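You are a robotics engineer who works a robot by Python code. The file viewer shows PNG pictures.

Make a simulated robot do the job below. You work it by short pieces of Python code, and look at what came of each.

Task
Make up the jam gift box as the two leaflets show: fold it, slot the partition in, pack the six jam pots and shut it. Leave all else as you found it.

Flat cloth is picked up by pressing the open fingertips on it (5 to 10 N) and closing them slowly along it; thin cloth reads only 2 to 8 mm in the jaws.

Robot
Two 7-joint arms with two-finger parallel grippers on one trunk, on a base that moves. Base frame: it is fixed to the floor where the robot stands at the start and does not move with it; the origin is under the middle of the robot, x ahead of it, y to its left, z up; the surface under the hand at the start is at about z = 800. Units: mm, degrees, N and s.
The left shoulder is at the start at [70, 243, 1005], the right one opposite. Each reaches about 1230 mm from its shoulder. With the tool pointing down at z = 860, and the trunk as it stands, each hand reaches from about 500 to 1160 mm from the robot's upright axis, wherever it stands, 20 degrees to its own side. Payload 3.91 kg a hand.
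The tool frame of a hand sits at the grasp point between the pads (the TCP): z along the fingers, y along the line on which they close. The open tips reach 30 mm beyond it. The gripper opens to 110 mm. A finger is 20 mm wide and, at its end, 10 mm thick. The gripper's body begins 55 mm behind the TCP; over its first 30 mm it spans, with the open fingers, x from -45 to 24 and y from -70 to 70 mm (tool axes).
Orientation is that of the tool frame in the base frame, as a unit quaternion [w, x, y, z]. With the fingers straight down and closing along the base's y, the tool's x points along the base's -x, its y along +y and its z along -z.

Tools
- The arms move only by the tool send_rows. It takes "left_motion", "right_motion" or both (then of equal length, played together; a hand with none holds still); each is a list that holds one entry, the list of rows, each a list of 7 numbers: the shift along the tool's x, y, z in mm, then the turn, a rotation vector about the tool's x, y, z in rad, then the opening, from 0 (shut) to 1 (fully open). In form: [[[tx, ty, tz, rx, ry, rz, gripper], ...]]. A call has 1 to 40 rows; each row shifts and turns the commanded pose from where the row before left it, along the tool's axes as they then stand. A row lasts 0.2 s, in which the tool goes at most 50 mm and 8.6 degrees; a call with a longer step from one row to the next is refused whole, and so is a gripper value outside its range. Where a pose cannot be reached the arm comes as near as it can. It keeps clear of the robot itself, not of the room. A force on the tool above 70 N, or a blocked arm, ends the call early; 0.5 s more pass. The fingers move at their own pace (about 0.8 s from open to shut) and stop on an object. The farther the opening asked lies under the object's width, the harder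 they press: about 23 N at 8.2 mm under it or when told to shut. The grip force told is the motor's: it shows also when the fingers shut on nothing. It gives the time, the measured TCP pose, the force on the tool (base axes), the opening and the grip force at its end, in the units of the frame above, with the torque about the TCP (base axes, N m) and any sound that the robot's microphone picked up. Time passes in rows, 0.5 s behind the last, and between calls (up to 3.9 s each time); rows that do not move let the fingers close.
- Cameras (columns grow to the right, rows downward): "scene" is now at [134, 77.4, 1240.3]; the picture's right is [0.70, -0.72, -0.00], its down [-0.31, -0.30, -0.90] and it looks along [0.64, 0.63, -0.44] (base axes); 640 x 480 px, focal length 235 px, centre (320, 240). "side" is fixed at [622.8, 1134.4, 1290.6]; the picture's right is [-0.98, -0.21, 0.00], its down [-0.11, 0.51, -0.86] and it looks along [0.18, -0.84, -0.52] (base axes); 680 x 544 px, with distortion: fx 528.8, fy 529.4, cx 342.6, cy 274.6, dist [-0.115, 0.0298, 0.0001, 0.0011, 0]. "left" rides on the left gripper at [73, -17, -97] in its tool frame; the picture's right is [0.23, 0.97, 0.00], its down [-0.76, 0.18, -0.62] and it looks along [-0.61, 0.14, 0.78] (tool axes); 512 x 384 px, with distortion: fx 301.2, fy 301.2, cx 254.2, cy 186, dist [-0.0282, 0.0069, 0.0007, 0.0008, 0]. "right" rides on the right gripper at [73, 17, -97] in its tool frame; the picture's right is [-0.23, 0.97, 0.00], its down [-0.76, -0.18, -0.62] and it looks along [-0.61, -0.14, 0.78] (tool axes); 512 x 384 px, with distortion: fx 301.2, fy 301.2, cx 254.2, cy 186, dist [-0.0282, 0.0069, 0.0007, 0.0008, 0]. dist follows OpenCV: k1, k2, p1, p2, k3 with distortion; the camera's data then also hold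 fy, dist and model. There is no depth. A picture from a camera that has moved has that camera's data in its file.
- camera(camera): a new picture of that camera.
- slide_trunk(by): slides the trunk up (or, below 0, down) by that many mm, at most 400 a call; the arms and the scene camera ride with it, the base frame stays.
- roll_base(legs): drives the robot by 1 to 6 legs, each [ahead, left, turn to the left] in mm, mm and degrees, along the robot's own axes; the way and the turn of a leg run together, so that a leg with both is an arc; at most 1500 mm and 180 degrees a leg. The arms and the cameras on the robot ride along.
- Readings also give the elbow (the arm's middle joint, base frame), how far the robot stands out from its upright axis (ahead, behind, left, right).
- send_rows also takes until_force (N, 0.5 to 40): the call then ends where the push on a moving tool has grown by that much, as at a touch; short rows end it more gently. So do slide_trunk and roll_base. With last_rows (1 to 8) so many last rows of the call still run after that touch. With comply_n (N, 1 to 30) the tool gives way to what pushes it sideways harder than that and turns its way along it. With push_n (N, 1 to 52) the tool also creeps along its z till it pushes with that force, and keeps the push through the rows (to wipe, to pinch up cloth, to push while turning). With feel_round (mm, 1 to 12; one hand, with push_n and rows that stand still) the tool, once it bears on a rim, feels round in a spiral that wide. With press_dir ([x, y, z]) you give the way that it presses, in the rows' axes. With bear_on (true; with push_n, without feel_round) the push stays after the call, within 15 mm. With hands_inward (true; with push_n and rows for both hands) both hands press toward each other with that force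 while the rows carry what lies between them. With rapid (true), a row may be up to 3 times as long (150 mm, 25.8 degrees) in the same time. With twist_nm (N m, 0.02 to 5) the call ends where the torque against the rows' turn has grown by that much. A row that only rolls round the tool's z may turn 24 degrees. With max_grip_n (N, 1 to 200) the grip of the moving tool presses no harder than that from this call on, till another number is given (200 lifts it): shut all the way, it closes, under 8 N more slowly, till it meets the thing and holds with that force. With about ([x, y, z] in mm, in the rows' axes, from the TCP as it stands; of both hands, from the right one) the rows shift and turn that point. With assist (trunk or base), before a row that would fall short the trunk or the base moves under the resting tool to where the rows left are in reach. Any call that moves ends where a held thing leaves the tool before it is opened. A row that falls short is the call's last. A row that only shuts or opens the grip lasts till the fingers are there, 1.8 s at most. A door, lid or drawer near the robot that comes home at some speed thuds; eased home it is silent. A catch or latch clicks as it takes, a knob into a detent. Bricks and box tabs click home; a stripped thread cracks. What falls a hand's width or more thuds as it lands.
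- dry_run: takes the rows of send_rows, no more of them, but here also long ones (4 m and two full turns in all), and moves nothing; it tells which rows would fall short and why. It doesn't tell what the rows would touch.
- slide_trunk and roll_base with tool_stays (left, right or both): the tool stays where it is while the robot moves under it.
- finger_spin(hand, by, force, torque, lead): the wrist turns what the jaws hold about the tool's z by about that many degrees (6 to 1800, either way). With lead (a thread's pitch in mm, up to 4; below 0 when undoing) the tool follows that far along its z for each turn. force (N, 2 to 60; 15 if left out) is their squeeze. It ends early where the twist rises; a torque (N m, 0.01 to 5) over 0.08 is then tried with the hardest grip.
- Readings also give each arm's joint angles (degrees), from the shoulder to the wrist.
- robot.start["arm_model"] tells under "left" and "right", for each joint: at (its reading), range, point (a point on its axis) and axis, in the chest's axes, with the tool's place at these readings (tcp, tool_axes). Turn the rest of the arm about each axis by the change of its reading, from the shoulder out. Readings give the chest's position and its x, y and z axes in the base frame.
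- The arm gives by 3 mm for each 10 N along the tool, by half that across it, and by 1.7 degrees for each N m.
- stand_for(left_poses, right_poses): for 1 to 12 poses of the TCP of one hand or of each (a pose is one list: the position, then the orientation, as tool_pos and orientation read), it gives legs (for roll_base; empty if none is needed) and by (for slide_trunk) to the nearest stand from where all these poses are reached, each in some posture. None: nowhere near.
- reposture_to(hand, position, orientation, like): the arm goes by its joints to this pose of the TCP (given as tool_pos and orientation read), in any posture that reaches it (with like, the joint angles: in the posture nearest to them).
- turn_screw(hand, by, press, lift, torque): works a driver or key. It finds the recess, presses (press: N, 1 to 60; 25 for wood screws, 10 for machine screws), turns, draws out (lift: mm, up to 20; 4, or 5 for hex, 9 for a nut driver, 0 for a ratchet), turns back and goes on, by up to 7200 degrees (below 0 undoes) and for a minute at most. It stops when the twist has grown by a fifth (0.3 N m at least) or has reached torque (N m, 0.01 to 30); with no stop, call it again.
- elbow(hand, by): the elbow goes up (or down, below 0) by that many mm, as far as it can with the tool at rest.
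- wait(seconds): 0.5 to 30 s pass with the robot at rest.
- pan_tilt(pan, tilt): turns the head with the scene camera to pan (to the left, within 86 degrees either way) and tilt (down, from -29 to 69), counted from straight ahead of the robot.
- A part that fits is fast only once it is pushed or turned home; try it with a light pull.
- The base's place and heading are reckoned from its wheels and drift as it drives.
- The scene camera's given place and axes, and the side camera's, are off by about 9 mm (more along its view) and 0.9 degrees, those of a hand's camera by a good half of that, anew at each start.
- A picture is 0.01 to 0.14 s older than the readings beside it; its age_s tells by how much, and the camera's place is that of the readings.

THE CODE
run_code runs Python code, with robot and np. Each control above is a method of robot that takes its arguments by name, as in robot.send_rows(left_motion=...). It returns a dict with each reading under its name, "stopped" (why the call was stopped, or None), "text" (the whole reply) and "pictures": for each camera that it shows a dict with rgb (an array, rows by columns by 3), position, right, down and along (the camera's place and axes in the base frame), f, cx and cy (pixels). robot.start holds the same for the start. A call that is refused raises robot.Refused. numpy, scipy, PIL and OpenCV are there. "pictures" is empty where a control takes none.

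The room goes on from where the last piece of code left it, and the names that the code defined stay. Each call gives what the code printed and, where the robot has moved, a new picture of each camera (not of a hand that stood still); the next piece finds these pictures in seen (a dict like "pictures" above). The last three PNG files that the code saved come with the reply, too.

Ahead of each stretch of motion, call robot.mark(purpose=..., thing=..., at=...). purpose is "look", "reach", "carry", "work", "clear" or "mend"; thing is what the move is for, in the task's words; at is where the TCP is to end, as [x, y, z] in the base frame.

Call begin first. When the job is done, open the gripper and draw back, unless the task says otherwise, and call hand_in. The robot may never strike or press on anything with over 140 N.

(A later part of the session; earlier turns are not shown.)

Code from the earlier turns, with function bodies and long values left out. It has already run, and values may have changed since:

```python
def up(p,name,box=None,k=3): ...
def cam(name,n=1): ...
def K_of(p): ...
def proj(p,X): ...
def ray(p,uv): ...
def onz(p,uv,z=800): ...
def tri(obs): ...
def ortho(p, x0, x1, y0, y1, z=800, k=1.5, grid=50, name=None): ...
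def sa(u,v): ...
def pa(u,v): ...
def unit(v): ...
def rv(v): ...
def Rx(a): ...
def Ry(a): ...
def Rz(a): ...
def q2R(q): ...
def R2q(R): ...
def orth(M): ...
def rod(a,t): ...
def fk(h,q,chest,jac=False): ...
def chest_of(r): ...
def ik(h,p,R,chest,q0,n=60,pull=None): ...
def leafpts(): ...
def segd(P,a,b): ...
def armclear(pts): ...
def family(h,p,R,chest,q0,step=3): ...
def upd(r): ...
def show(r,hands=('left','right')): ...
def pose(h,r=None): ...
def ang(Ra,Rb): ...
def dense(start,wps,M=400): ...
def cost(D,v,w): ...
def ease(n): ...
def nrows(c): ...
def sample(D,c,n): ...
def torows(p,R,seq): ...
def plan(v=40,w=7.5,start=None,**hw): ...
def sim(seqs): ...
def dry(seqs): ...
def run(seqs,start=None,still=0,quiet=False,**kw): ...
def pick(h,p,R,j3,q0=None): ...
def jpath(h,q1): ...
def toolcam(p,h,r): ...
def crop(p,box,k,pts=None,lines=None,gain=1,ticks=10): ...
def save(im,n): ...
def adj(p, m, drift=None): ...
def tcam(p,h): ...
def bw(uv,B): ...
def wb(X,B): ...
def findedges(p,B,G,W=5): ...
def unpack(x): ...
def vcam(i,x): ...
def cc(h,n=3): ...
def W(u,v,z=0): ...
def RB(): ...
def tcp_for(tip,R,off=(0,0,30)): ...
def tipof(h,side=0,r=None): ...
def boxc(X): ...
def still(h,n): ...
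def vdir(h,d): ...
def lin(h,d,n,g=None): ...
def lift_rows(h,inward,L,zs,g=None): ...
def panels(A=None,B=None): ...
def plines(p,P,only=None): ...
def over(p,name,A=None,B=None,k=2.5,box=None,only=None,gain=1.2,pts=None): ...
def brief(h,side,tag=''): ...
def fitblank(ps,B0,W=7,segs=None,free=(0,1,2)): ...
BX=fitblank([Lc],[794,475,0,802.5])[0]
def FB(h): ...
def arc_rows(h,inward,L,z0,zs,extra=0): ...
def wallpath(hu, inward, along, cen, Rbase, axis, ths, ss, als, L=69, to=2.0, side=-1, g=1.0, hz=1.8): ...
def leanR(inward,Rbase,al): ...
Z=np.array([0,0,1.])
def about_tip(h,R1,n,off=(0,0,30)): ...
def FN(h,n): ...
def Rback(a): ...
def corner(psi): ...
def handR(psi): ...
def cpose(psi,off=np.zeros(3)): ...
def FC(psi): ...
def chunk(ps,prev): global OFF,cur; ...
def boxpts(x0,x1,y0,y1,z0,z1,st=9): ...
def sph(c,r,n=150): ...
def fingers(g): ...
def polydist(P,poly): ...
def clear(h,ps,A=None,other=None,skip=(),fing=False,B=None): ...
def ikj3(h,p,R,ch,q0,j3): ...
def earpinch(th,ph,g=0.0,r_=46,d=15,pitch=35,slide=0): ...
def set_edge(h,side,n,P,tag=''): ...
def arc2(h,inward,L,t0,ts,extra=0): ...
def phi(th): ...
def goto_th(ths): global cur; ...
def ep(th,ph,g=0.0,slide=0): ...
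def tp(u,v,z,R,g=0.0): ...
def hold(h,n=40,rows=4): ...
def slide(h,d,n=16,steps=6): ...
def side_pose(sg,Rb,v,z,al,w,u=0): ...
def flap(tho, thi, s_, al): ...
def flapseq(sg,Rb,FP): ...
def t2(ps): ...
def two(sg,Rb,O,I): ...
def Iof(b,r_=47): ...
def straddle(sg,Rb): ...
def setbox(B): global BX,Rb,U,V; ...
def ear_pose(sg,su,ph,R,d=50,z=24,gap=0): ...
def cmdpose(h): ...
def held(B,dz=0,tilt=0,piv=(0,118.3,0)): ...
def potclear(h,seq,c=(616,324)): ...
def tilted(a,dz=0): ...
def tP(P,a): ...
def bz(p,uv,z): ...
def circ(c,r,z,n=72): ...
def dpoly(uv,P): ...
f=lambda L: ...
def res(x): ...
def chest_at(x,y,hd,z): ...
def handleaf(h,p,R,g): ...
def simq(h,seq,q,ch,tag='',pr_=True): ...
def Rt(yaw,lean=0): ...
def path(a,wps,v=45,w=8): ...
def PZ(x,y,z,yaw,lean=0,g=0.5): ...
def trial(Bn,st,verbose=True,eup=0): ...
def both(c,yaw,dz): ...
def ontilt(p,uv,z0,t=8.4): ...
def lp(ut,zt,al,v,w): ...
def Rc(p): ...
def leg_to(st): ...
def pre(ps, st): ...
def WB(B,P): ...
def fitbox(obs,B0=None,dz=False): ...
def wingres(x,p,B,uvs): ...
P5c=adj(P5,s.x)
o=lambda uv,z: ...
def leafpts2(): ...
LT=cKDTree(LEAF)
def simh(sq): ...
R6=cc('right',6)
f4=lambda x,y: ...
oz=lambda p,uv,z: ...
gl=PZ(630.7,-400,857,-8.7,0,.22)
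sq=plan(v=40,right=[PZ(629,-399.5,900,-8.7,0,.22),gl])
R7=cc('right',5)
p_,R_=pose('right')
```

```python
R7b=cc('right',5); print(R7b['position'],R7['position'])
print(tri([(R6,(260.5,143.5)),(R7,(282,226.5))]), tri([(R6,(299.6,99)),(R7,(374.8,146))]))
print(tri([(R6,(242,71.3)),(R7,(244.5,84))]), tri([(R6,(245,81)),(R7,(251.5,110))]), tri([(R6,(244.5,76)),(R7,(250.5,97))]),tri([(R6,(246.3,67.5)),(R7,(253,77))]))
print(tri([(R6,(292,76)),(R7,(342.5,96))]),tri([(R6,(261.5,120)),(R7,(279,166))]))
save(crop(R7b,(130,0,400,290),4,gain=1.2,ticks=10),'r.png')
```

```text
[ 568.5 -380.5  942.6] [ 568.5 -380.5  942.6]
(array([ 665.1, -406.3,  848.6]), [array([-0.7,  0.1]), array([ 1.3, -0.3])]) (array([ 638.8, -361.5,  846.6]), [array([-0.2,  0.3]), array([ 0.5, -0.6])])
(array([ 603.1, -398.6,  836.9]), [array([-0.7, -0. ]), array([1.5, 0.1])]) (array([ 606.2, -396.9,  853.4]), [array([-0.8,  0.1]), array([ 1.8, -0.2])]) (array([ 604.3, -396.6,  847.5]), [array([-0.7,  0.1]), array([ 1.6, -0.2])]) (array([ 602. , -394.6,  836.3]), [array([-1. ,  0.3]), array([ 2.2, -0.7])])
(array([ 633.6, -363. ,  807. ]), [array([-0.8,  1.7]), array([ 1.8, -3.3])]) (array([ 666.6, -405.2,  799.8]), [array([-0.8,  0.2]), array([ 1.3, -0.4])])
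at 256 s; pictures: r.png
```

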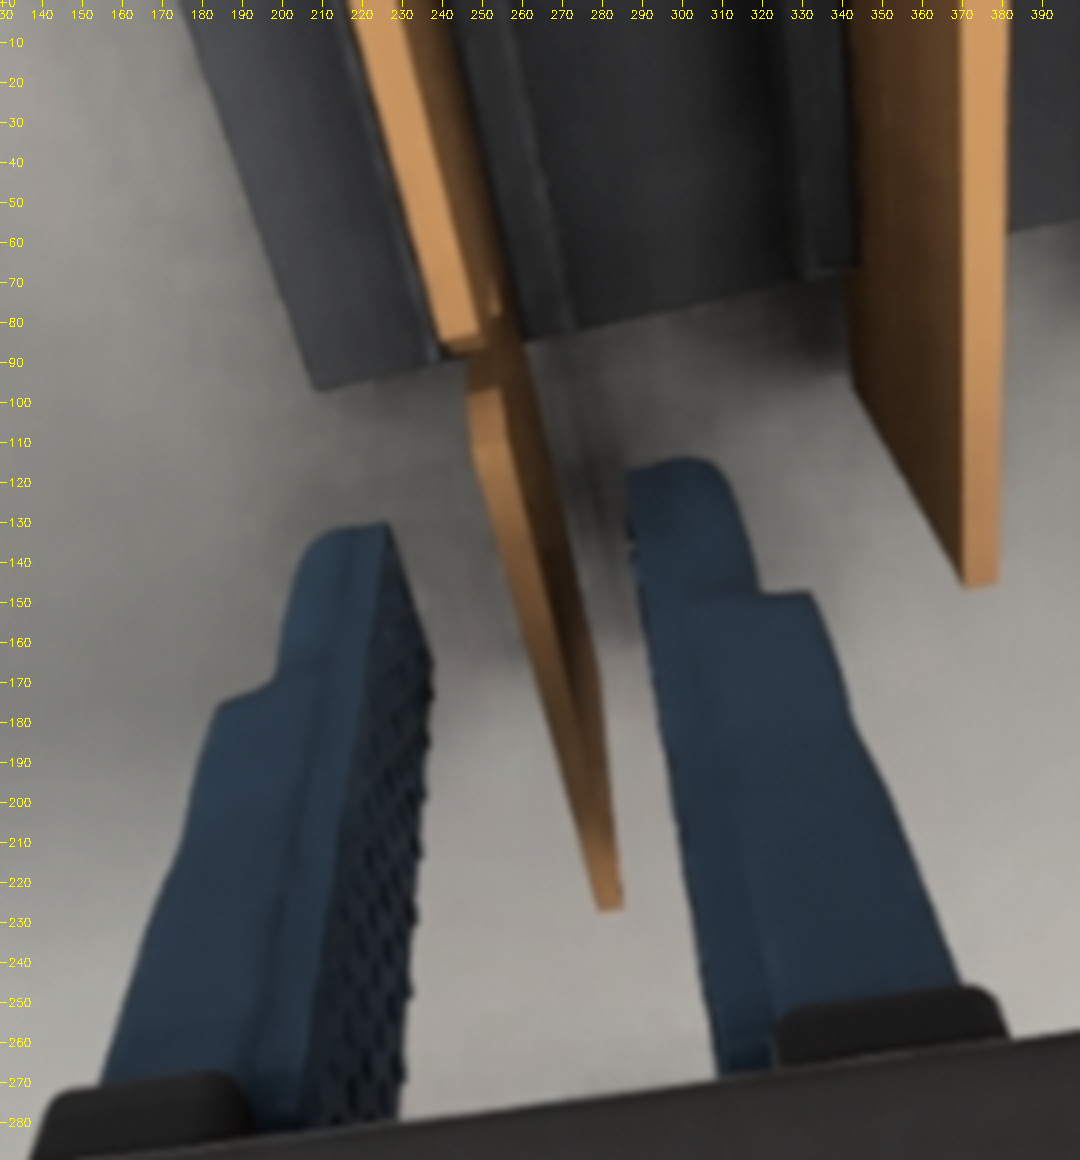

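```python
def intool(p,h,uv,ax,val,ps=None):
    p_,R_=ps or pose(h); d=R_.T@ray(p,uv)[0]; o=R_.T@(np.array(p['position'])-p_); return np.round(o+d*(val-o[ax])/d[ax],1)
p_,R_=pose('right')
print([intool(R7,'right',uv,2,p_[2]-848.5) for uv in [(223.5,0),(244.5,84),(251.5,110),(282,226.5)]])
dy=np.mean([intool(R7,'right',uv,2,p_[2]-848.5)[1] for uv in [(244.5,84),(251.5,110),(282,226.5)]])
g1=gl[0]+R_[:,1]*dy-Z*4
sq={'right':[(g1,gl[1],.14),(g1,gl[1],0),(g1,gl[1],0),(g1,gl[1],0),(g1+Z*6,gl[1],0),(g1+Z*22,gl[1],0),(g1+Z*48,gl[1],0),(g1+Z*70,gl[1],0)]}
robot.mark(purpose='carry',thing='long partition strip',at=[754.,456.,856.])
r=run(sq,start={'right':gl[:2]})
R8=cc('right',5); save(crop(R8,(130,0,450,290),4,gain=1.2,ticks=10),'r.png')
P8=cc('scene',5); save(crop(P8,(395,225,495,345),9,gain=1.2,ticks=10),'sc.png')
```

```text
[array([58.5,  0.4, 10.3]), array([34.8,  0.3, 10.3]), array([25.7,  0.4, 10.3]), array([-32. ,   0.7,  10.3])]
t 258.8 stopped: None
  left p [736.7, 727.8, 1071.6] z [0.004, 0.002, -1.0] y [0.983, 0.183, 0.004] F [-0.5, -0.2, 0.0] M [-0.01, 0.02, 0.02] open 30.5 g 0.1
     q [91.5, 55.9, -117.6, 99.1, 85.9, -63.4, -53.5] elb [308.5, 886.1, 1487.3] leafclear 530
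  right p [630.9, -397.8, 925.7] z [-0.002, -0.006, -1.0] y [0.154, 0.988, -0.006] F [0.5, -0.5, 0.7] M [0.01, 0.0, 0.04] open 2.3 g 22.6
     q [72.2, 100.2, -126.0, 118.1, -119.6, 42.8, -122.9] elb [378.8, -618.7, 1495.1] leafclear 115
  >> right joints allow a turn about the tool's z of: [300.0, -50.0]
   miss right [0.1 1.7 2.7] 0.39
at 259 s; pictures: scene, right, side, r.png, sc.png
```

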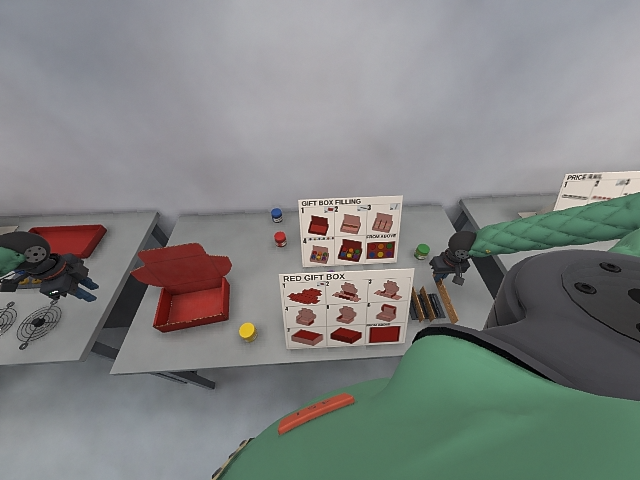

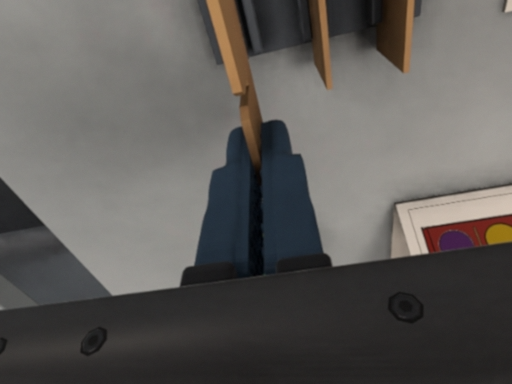

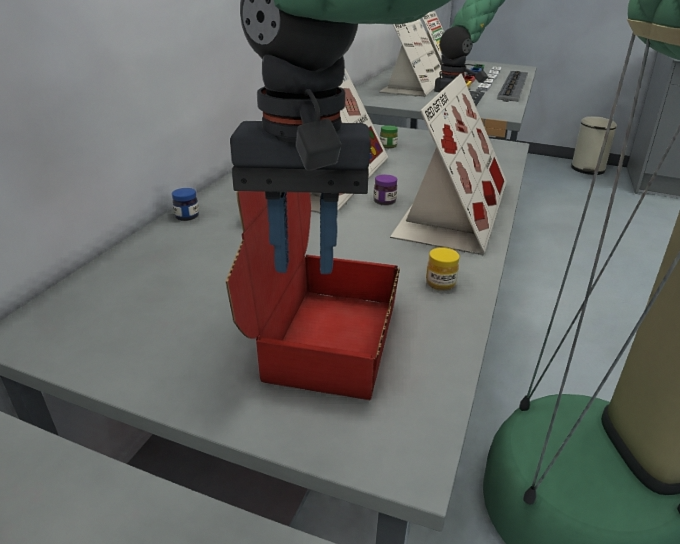

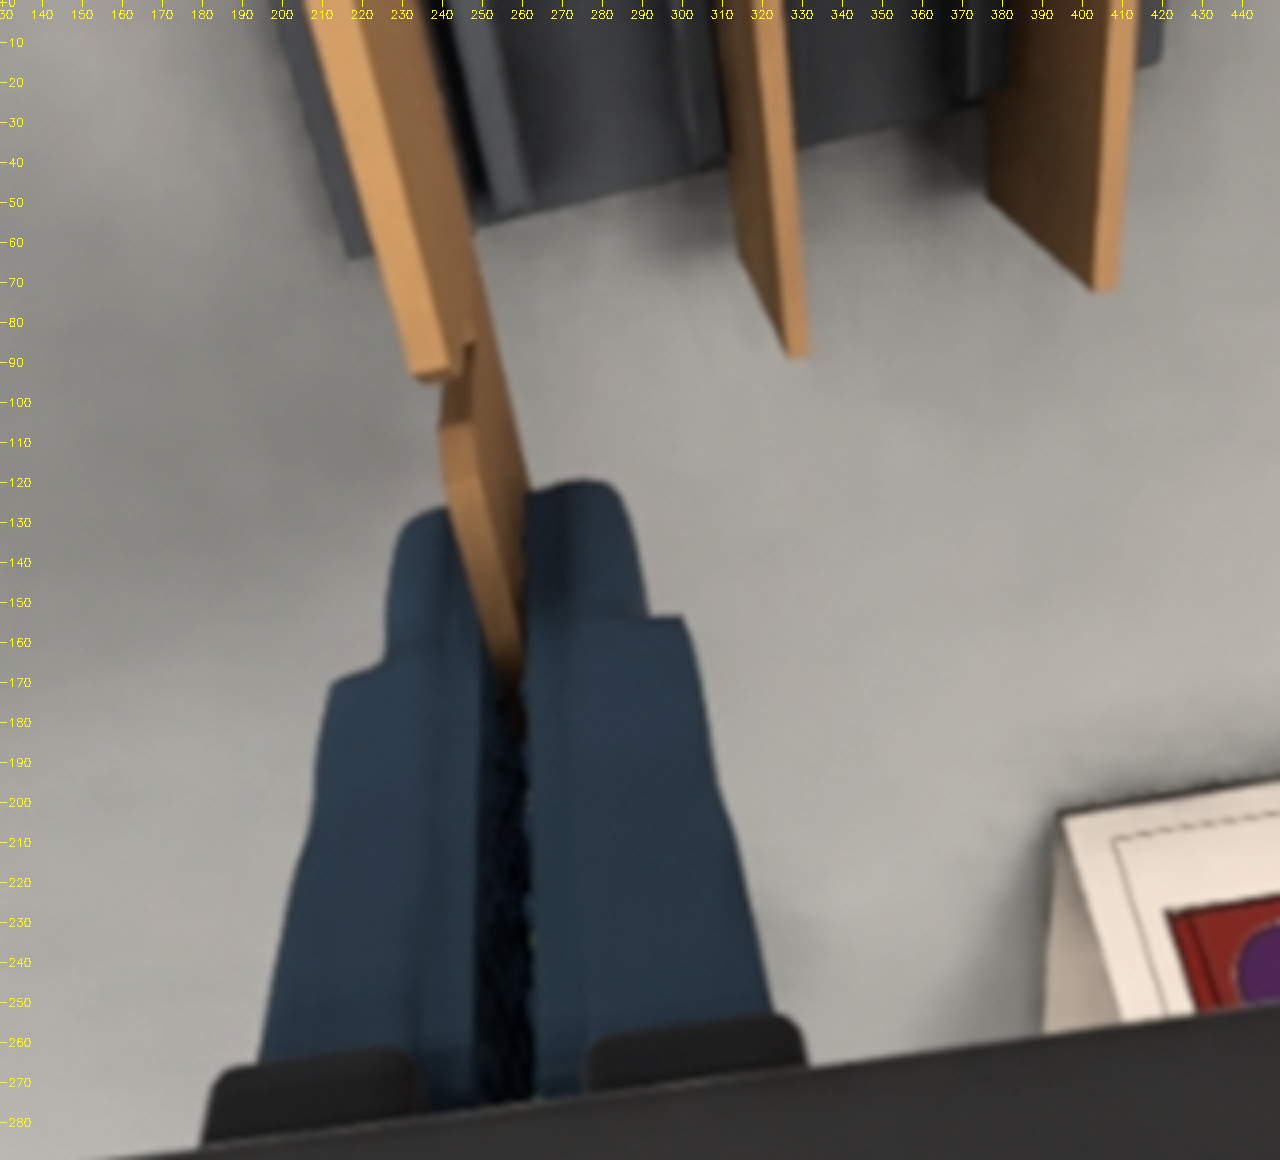

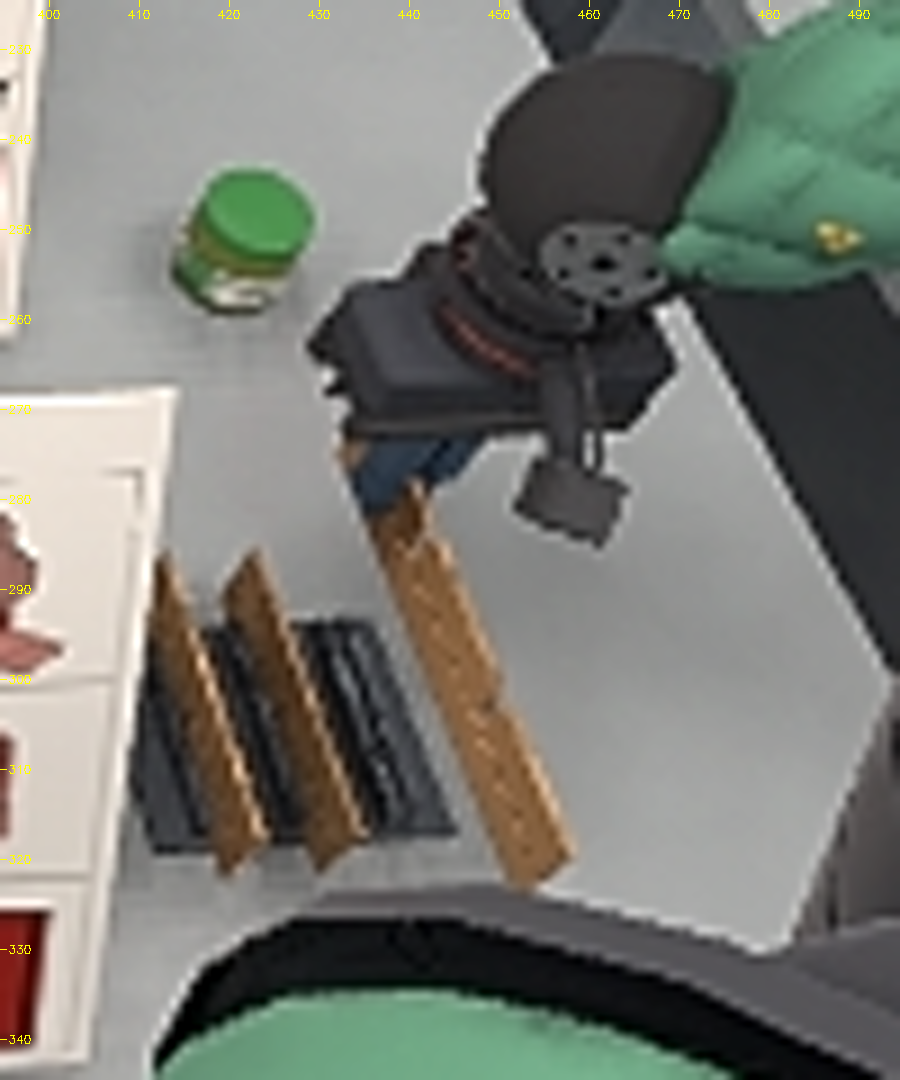

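```python
STRIP=boxpts(-35,165,-1.5,1.5,5,54,10)
def objclear(seq,P): return round(min(LT.query(P@R.T+p)[0].min() for p,R,g in seq))
hov=(W(-4,-64,140),Rt(-90),0.0)
sq=plan(v=46,right=[PZ(645,-395,1060,-9,0,0),PZ(705,-290,1165,-20,0,0),PZ(745,60,1170,-72,0,0),(W(-8,-130,300),Rt(-88),0),hov]); simh(sq); print(objclear(sq['right'],STRIP))
for ps_ in sq['right'][-9::2]: print(boxc(ps_[0]),clear('right',ps_))
r=run(sq)
R9=cc('right',5); L9=cc('left',5); S9=cc('side',5)
over(R9,'r.png',k=2.2,box=(0,0,512,300)); save(crop(L9,(125,85,355,265),5,gain=1.3,ticks=10),'l.png'); save(crop(S9,(215,170,470,410),4,gain=1.4,ticks=10),'s.png')
```

```text
right            n=29 q [68, 13, -102, 87, -112, 73, 7] elb [777, -19, 1286] arm 116 hand 86 lim 9 err 0.0
47
[  -8.4 -239.4  342.2] body tuck 169 | fing wingR 161 | table 397/312.2 | hand 295
[  -8.2 -153.7  313.4] body tuck 104 | fing tuck 99 | table 368/283.4 | hand 213
[ -6.8 -94.2 248.7] body tuck 37 | fing tuck 77 | table 304/218.7 | hand 158
[ -4.9 -70.3 173.3] body tuck 22 | fing lid 70 | table 228/143.3 | hand 148
[ -4. -64. 140.] body lid 19 | fing topR 52 | table 195/110.0 | hand 158
t 265.9 stopped: None
  left p [735.6, 730.7, 1070.3] z [0.004, 0.002, -1.0] y [0.983, 0.183, 0.004] F [0.6, -0.3, 1.0] M [0.01, 0.0, 0.02] open 30.5 g 0.0
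     q [92.9, 56.4, -118.2, 100.6, 85.9, -64.0, -52.7] elb [304.3, 888.3, 1488.5] leafclear 533
  right p [751.7, 453.7, 939.3] z [0.007, 0.001, -1.0] y [1.0, -0.004, 0.007] F [0.4, 0.1, 0.6] M [-0.01, 0.01, -0.01] open 2.3 g 22.7
     q [68.3, 14.9, -101.0, 90.4, -112.9, 74.1, 9.3] elb [780.5, -28.5, 1285.7] leafclear 119
  >> right joints allow a turn about the tool's z of: [200.0, -180.0]
   miss right [ 1.7 -2.3 -0.7] 0.48
at 266 s; pictures: scene, right, side, r.png, l.png, s.png
```

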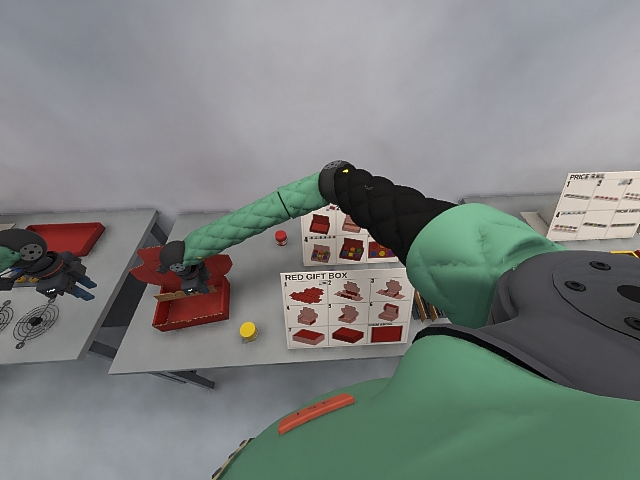

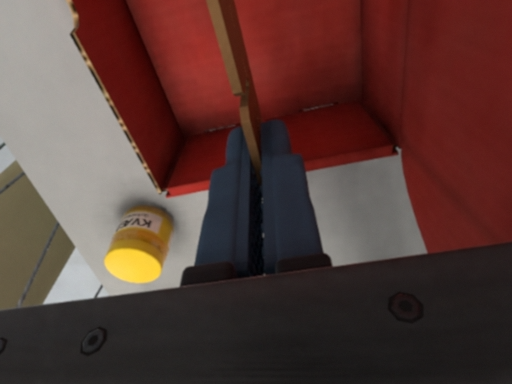

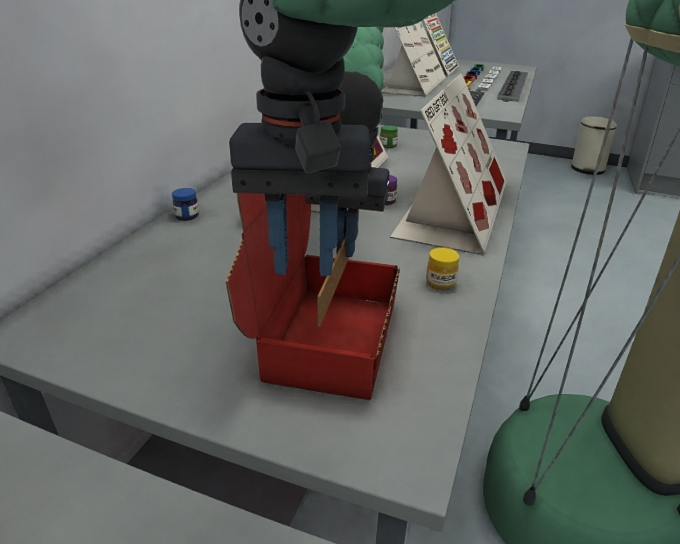

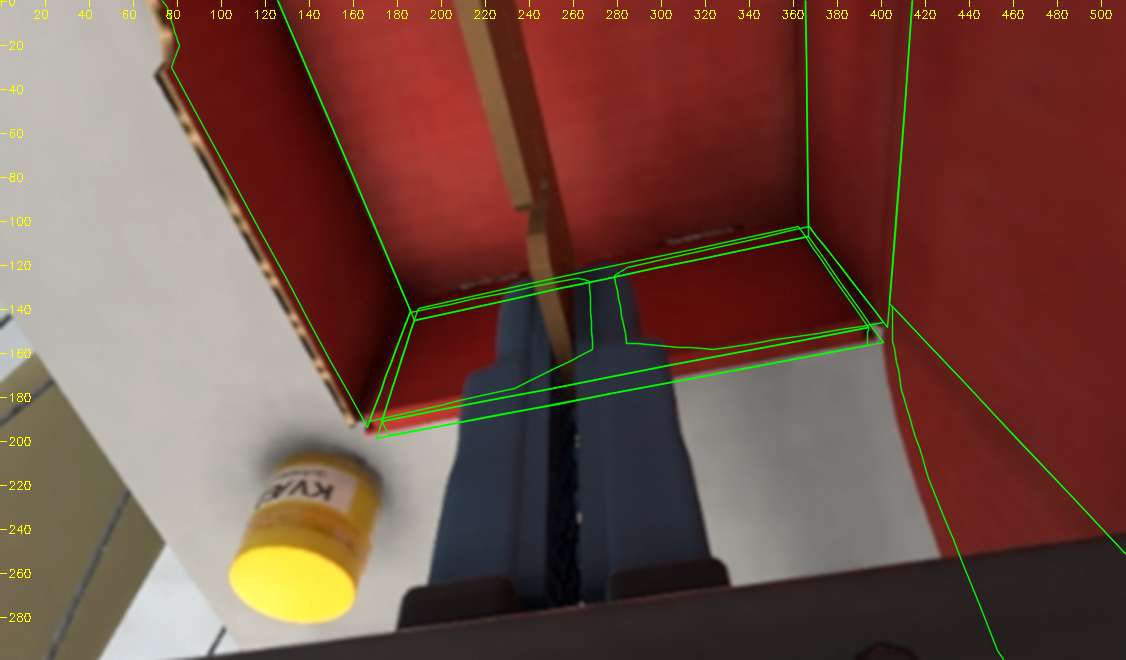

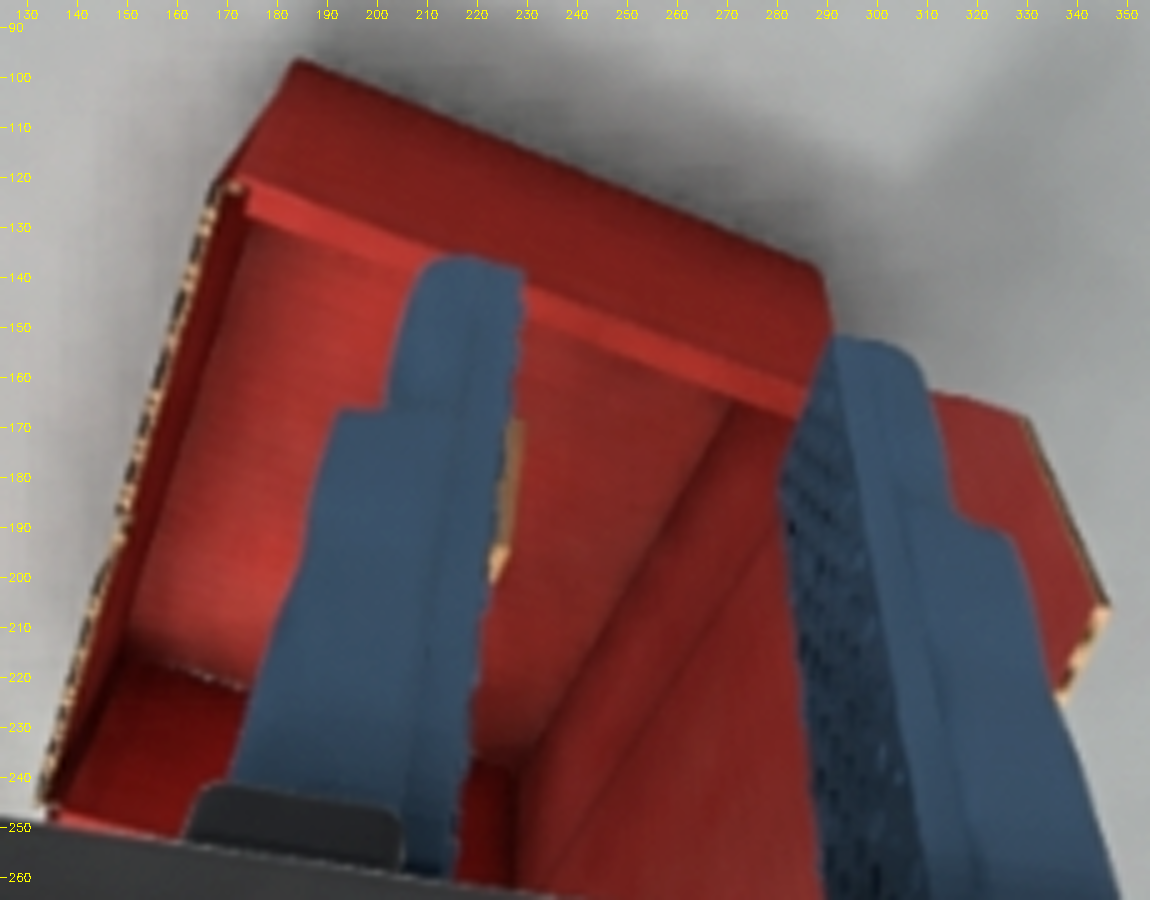

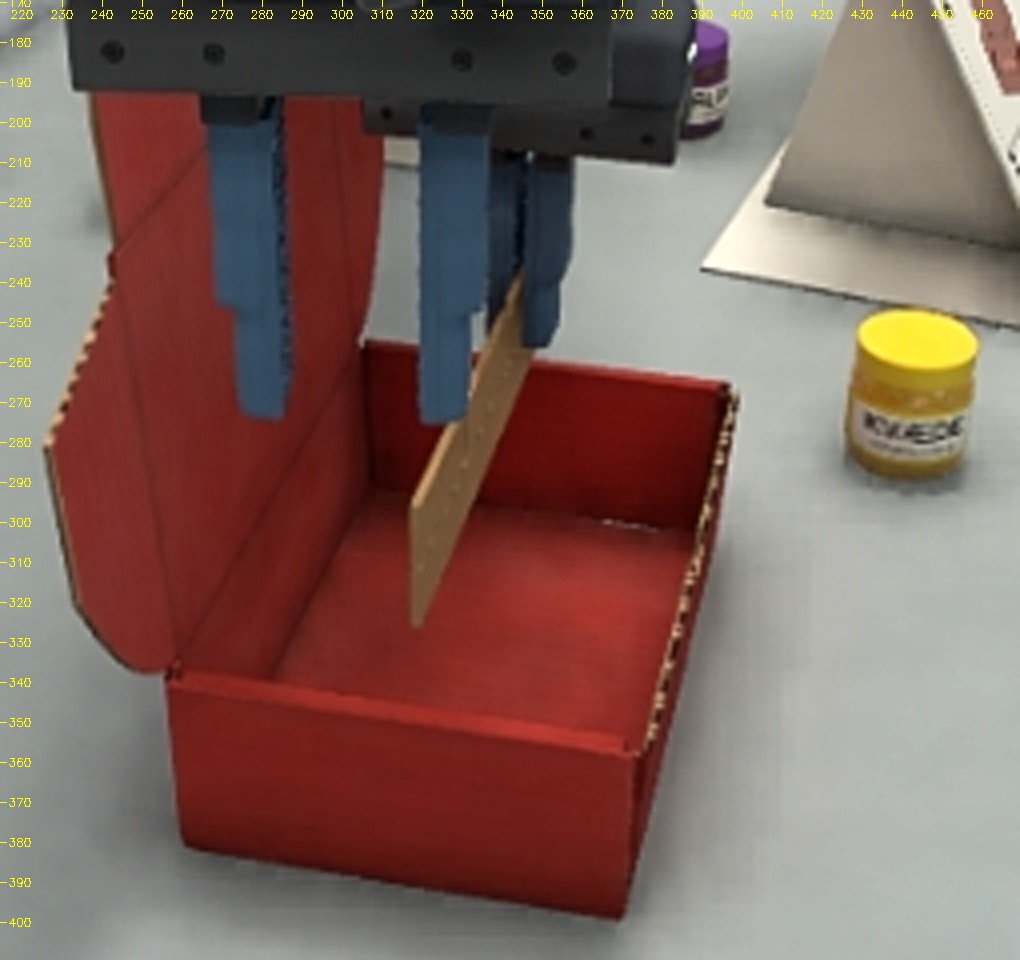

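```python
p_,R_=pose('right')
print('TCP',boxc(p_))
print('tri',[boxc(tri(o_)[0]) for o_ in ([(L9,(225,194)),(S9,(318.5,296))],[(L9,(227.5,168.5)),(S9,(318.7,326))])])
for zt in (131,134,137): print(zt,bz(L9,(225,194),zt),bz(S9,(318.5,296),zt),'|',bz(L9,(227.5,168.5),zt-48),bz(S9,(318.7,326),zt-48))
print('slot in tool',[intool(R9,'right',uv,1,0) for uv in [(236.5,92.5),(238,95),(243.5,105.5),(244.5,120)]],[intool(R9,'right',uv,2,5.5) for uv in [(236.5,92.5),(244.5,120),(211,0)]])
save(crop(R9,(140,80,420,215),5,gain=1.5,ticks=10),'r.png')
print('yellow',onz(R9,(132.5,265),857))
```

```text
TCP [ -2.3 -66.3 139.3]
tri [array([ -2.4,  98.5, 138.9]), array([-2.4, 98. , 93.6])]
131 [ -0.5  92.2 131. ] [  0.5  86.9 131. ] | [-0.7 90.8 83. ] [ 1.4 84.3 83. ]
134 [ -1.2  94.6 134. ] [ -0.7  91.3 134. ] | [-1.2 92.8 86. ] [ 0.3 88.2 86. ]
137 [ -1.9  97.  137. ] [ -1.8  95.7 137. ] | [-1.8 94.8 89. ] [-0.7 92.1 89. ]
slot in tool [array([33.6,  0. ,  3.6]), array([32.2,  0. ,  5.2]), array([26.1,  0. , 10.8]), array([24. ,  0. ,  4.3])] [array([32.9, -0.3,  5.5]), array([23.4, -0.2,  5.5]), array([58.3, -0.2,  5.5])]
yellow [[606.  326.3 857. ]]
at 266 s; pictures: r.png
```

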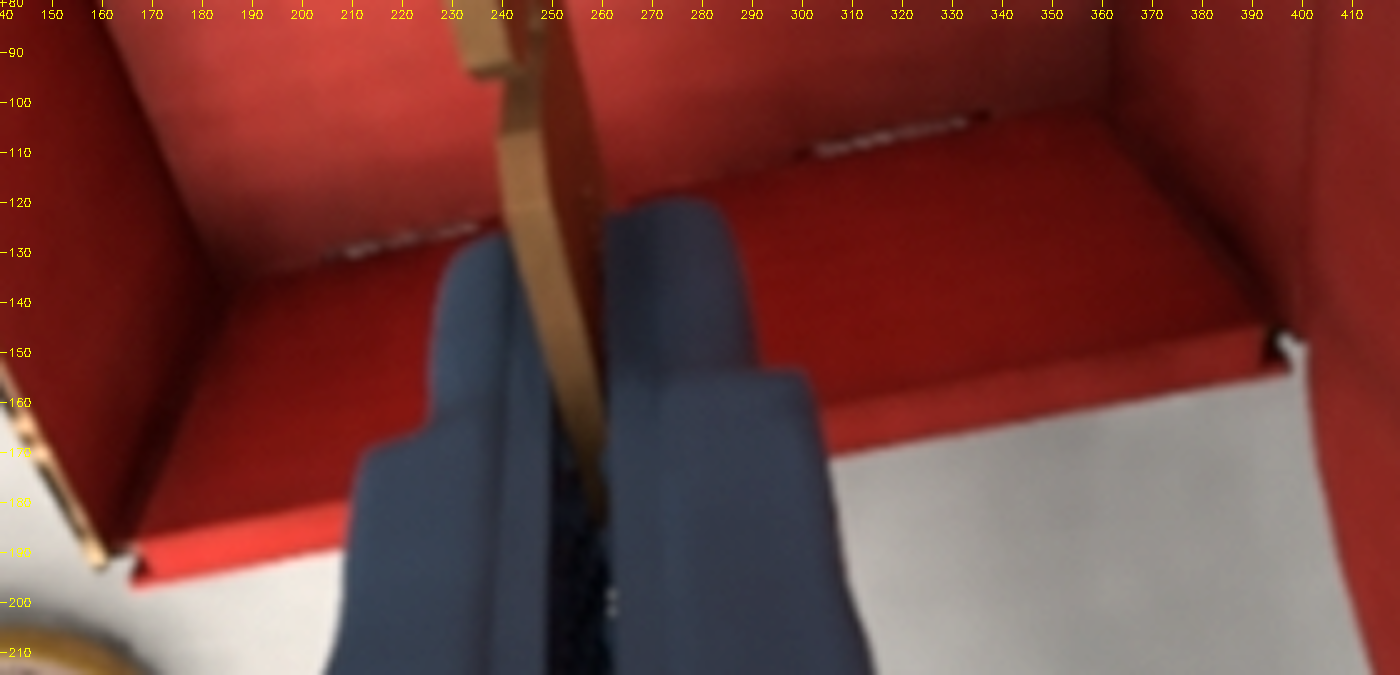

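```python
oR=[((-74.5,-118.3,72),(166,196.7)),((74.5,-118.3,72),(397.5,153.5)),((-70.2,-109.6,72.3),(167,188)),((70.2,-109.6,72.3),(392.5,144.3)),((-73,-109.3,3),(184,137)),((73,-109.3,3),(362.5,101.5))]
bR=fitbox([(R9,oR)]); bRz=fitbox([(R9,oR)],dz=True)
print([bz(R9,uv,71) for uv in [(72,33),(159.5,192)]],[bz(R9,uv,3) for uv in [(126,0),(184,137),(361,0),(362.5,101.5)]])
```

```text
fit [752.84, 522.47, -0.38] res [0.6, 1.7, 0.6, 2.5, 0.3, -0.3, -0.8, 1.2, -1.3, -1.6, 0.3, -4.2]
fit [752.88, 522.11, -0.4, -0.68] res [1.1, 1.4, 0.2, 2.4, 0.8, -0.5, -1.2, 1.1, -1.0, -1.6, 0.1, -4.1]
[array([-78.8, -10.5,  71. ]), array([ -79.3, -109.8,   71. ])] [array([-73.8,  -6.3,   3. ]), array([ -74.4, -108. ,    3. ]), array([ 71.1, -41.1,   3. ]), array([  70.8, -110.7,    3. ])]
at 266 s; pictures: none, as the robot has not moved
```

```python
setbox([752.7,521.5,-0.2])
def lpose(v,z,al,w,u=0.5):
    R=Rt(-90+BX[2],al); return (W(u,v,z)-30*R[:,2],R,w/110)
RLs=Rt(-90+BX[2])
sq=plan(v=34,right=[(W(0,-64,100),RLs,0),(W(0,-64,61),RLs,0)],left=[lpose(100,125,20,26),lpose(78,68,25,26),lpose(62,31,25,26)]); simh(sq)
for a,b in list(zip(sq['left'],sq['right']))[3::2]: print(clear('left',a,other=b))
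robot.mark(purpose='carry',thing='long partition strip',at=[float(x) for x in W(0,-64,56)])
r=run(sq)
r=upd(robot.send_rows(right_motion=[lin('right',[0,0,-9],5,0)],until_force=2)); show(r,('right',)); print(boxc(pose('right')[0]))
L10=cc('left',5); R10=cc('right',5); save(crop(L10,(100,0,420,290),4,gain=1.4,ticks=10),'l.png'); over(R10,'r.png',k=2.2,box=(0,0,512,300))
```

```text
right            n=11 q [64, 12, -103, 82, -115, 69, 6] elb [762, -5, 1242] arm 69 hand 236 lim 35 err 0.0
 left            n=11 q [69, 44, -111, 83, 108, -46, -82] elb [385, 833, 1331] arm 451 hand 403 lim 29 err 0.0
body tuck 50 | fing wingL 59 | table 266/185.0 | hand 105
body lid 18 | fing wingL 51 | table 208/131.5 | hand 70
body wingL 11 | fing topL 17 | table 143/71.3 | hand 46
body wingL 8 | fing topL 14 | table 105/34.1 | hand 35
t 269.3 stopped: None
  left p [755.6, 593.9, 860.2] z [0.0, -0.424, -0.906] y [1.0, -0.005, 0.003] F [0.6, 0.4, -0.4] M [0.0, -0.01, 0.02] open 26.5 g 0.1
     q [70.9, 45.4, -111.1, 86.3, 106.4, -46.0, -80.2] elb [375.4, 838.3, 1336.7] leafclear 443
  right p [751.7, 457.5, 859.7] z [-0.004, 0.001, -1.0] y [1.0, -0.006, -0.004] F [0.6, 0.7, -0.8] M [0.0, -0.02, -0.02] open 2.3 g 23.1
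     q [64.3, 12.8, -102.6, 83.9, -114.9, 70.1, 6.8] elb [761.8, -17.8, 1241.0] leafclear 68
  >> left joints allow a turn about the tool's z of: [90.0, -270.0]
  >> right joints allow a turn about the tool's z of: [200.0, -180.0]
   miss right [-0.8 -0.  -1.3] 0.28
   miss left [ 2.1 -2.3  2. ] 0.2
t 270.6 stopped: None
  right p [753.4, 457.0, 850.9] z [-0.004, 0.001, -1.0] y [1.0, -0.006, -0.004] F [-0.4, -0.2, -0.4] M [0.03, 0.0, 0.0] open 2.3 g 23.0
     q [63.7, 12.4, -102.8, 82.9, -115.1, 69.6, 6.4] elb [759.8, -13.3, 1233.7] leafclear 62
  >> right joints allow a turn about the tool's z of: [200.0, -180.0]
[  0.9 -64.5  50.9]
at 271 s; pictures: scene, right, left, side, l.png, r.png
```

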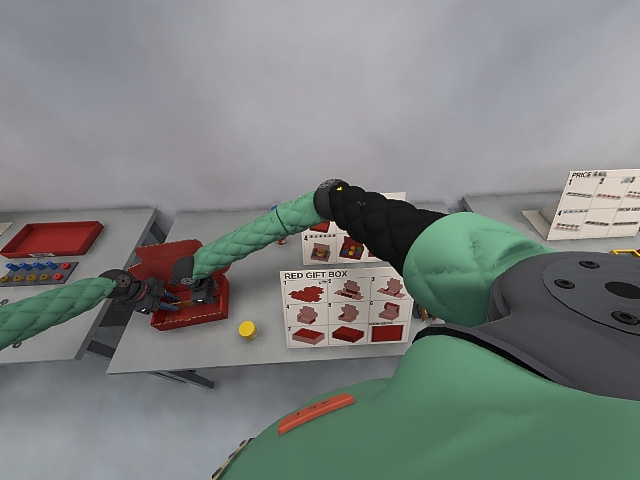

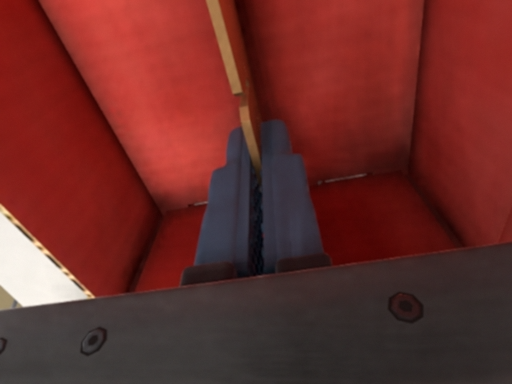

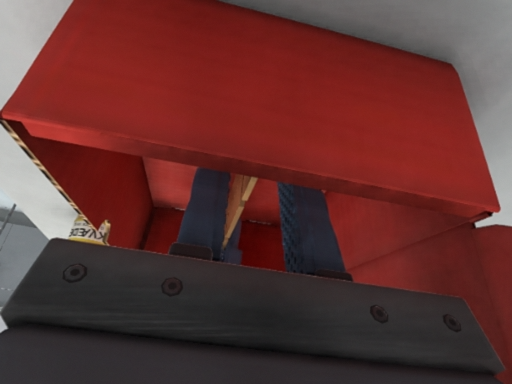

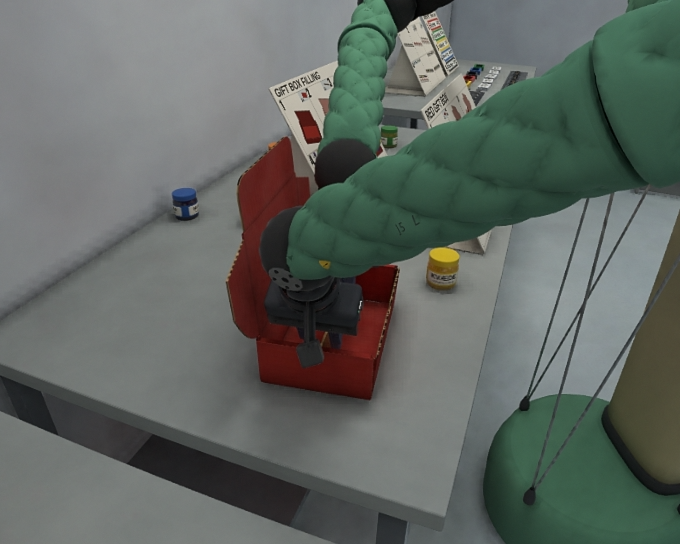

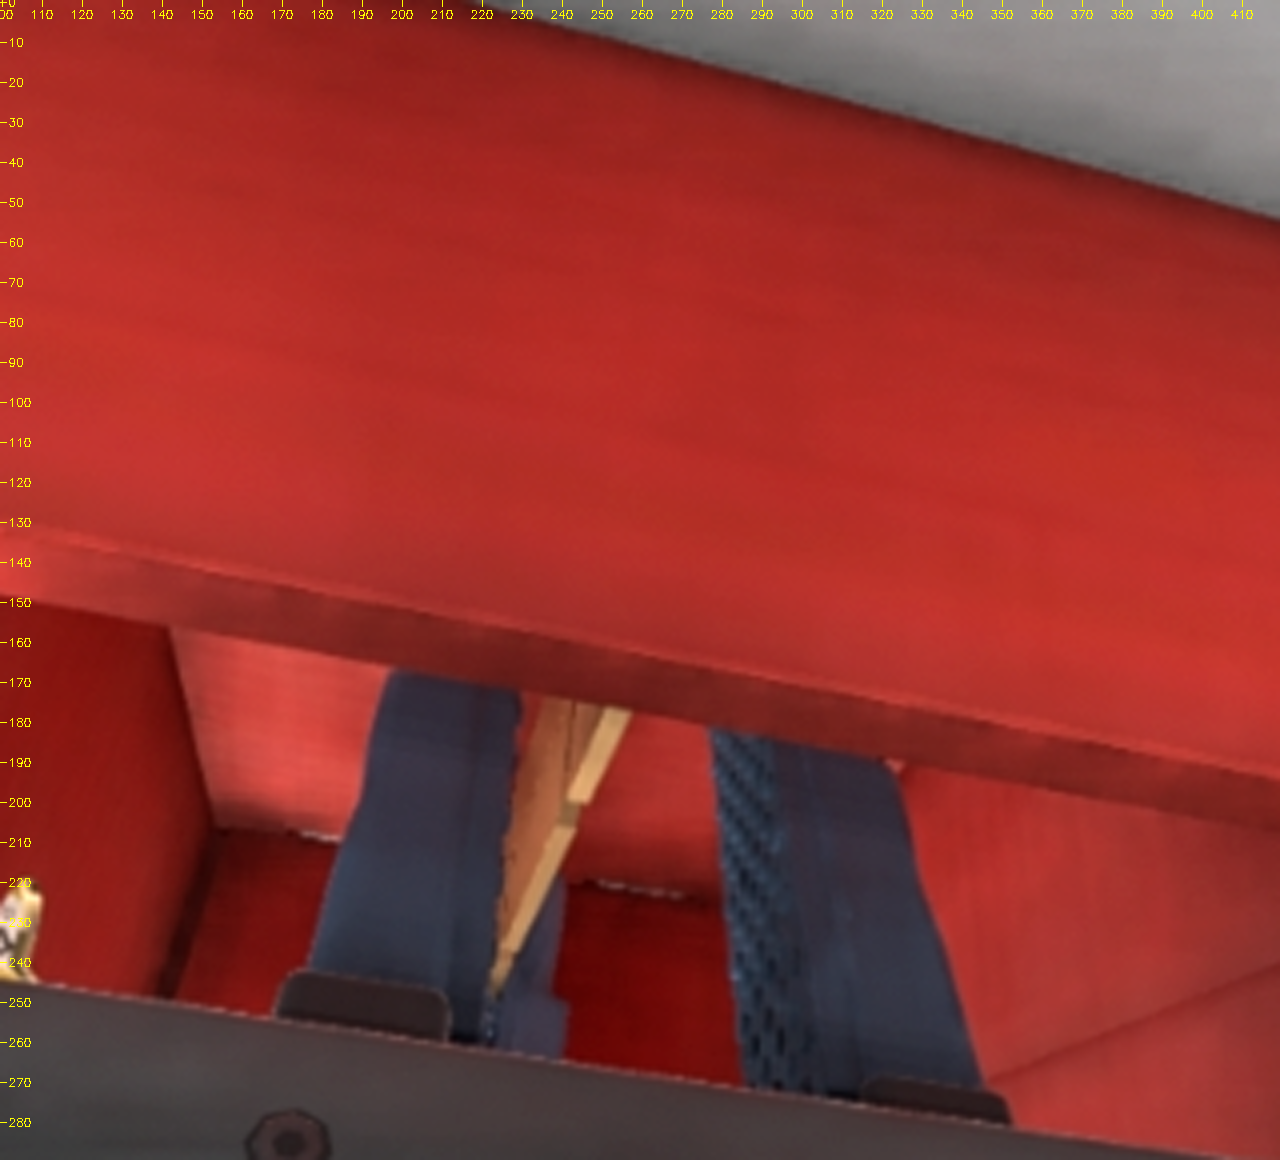

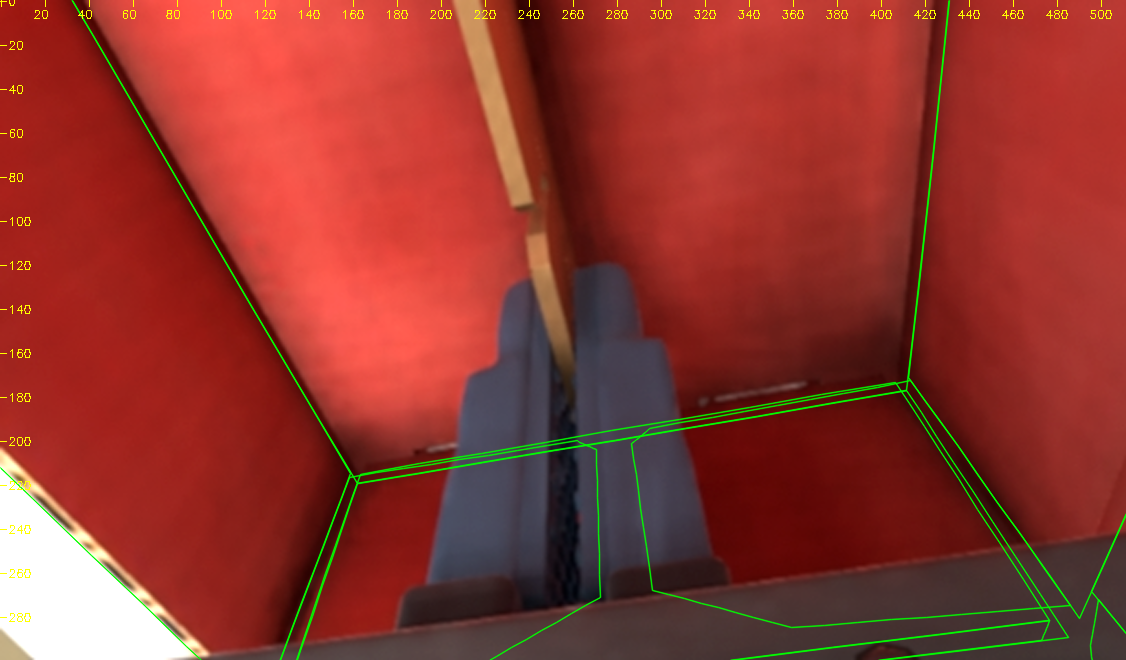

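```python
r=upd(robot.send_rows(right_motion=[lin('right',[0,0,-7],4,0)],until_force=2)); show(r); print(boxc(pose('right')[0]),boxc(pose('left')[0]))
L10=cc('left',5); save(crop(L10,(190,150,320,280),9,gain=1.4,ticks=10),'l.png')
```

```text
t 271.7 stopped: stopped in row 3 (right hand): the force on the tool changed by as much as was asked; the commanded pose now lies on the row's line, as far along as the tool got
  left p [755.9, 593.9, 860.1] z [0.0, -0.424, -0.906] y [1.0, -0.005, 0.003] F [0.5, 0.2, -0.3] M [-0.04, 0.03, 0.01] open 26.5 g 0.0
     q [70.9, 45.4, -111.1, 86.3, 106.4, -46.0, -80.2] elb [375.4, 838.3, 1336.7] leafclear 443
  right p [753.3, 457.4, 850.6] z [-0.004, 0.001, -1.0] y [1.0, -0.006, -0.004] F [0.2, -0.7, 0.1] M [-0.01, 0.0, 0.0] open 2.3 g 22.6
     q [63.7, 12.5, -102.7, 82.9, -115.1, 69.6, 6.4] elb [759.7, -12.6, 1234.7] leafclear 63
  >> right joints allow a turn about the tool's z of: [200.0, -180.0]
  >> stopped in row 3 (right hand): the force on the tool changed by as much as was asked; the commanded pose now lies on the row's line, as far along as the tool got
[  0.8 -64.1  50.6] [ 2.9 72.4 60.1]
at 272 s; pictures: scene, side, l.png
```

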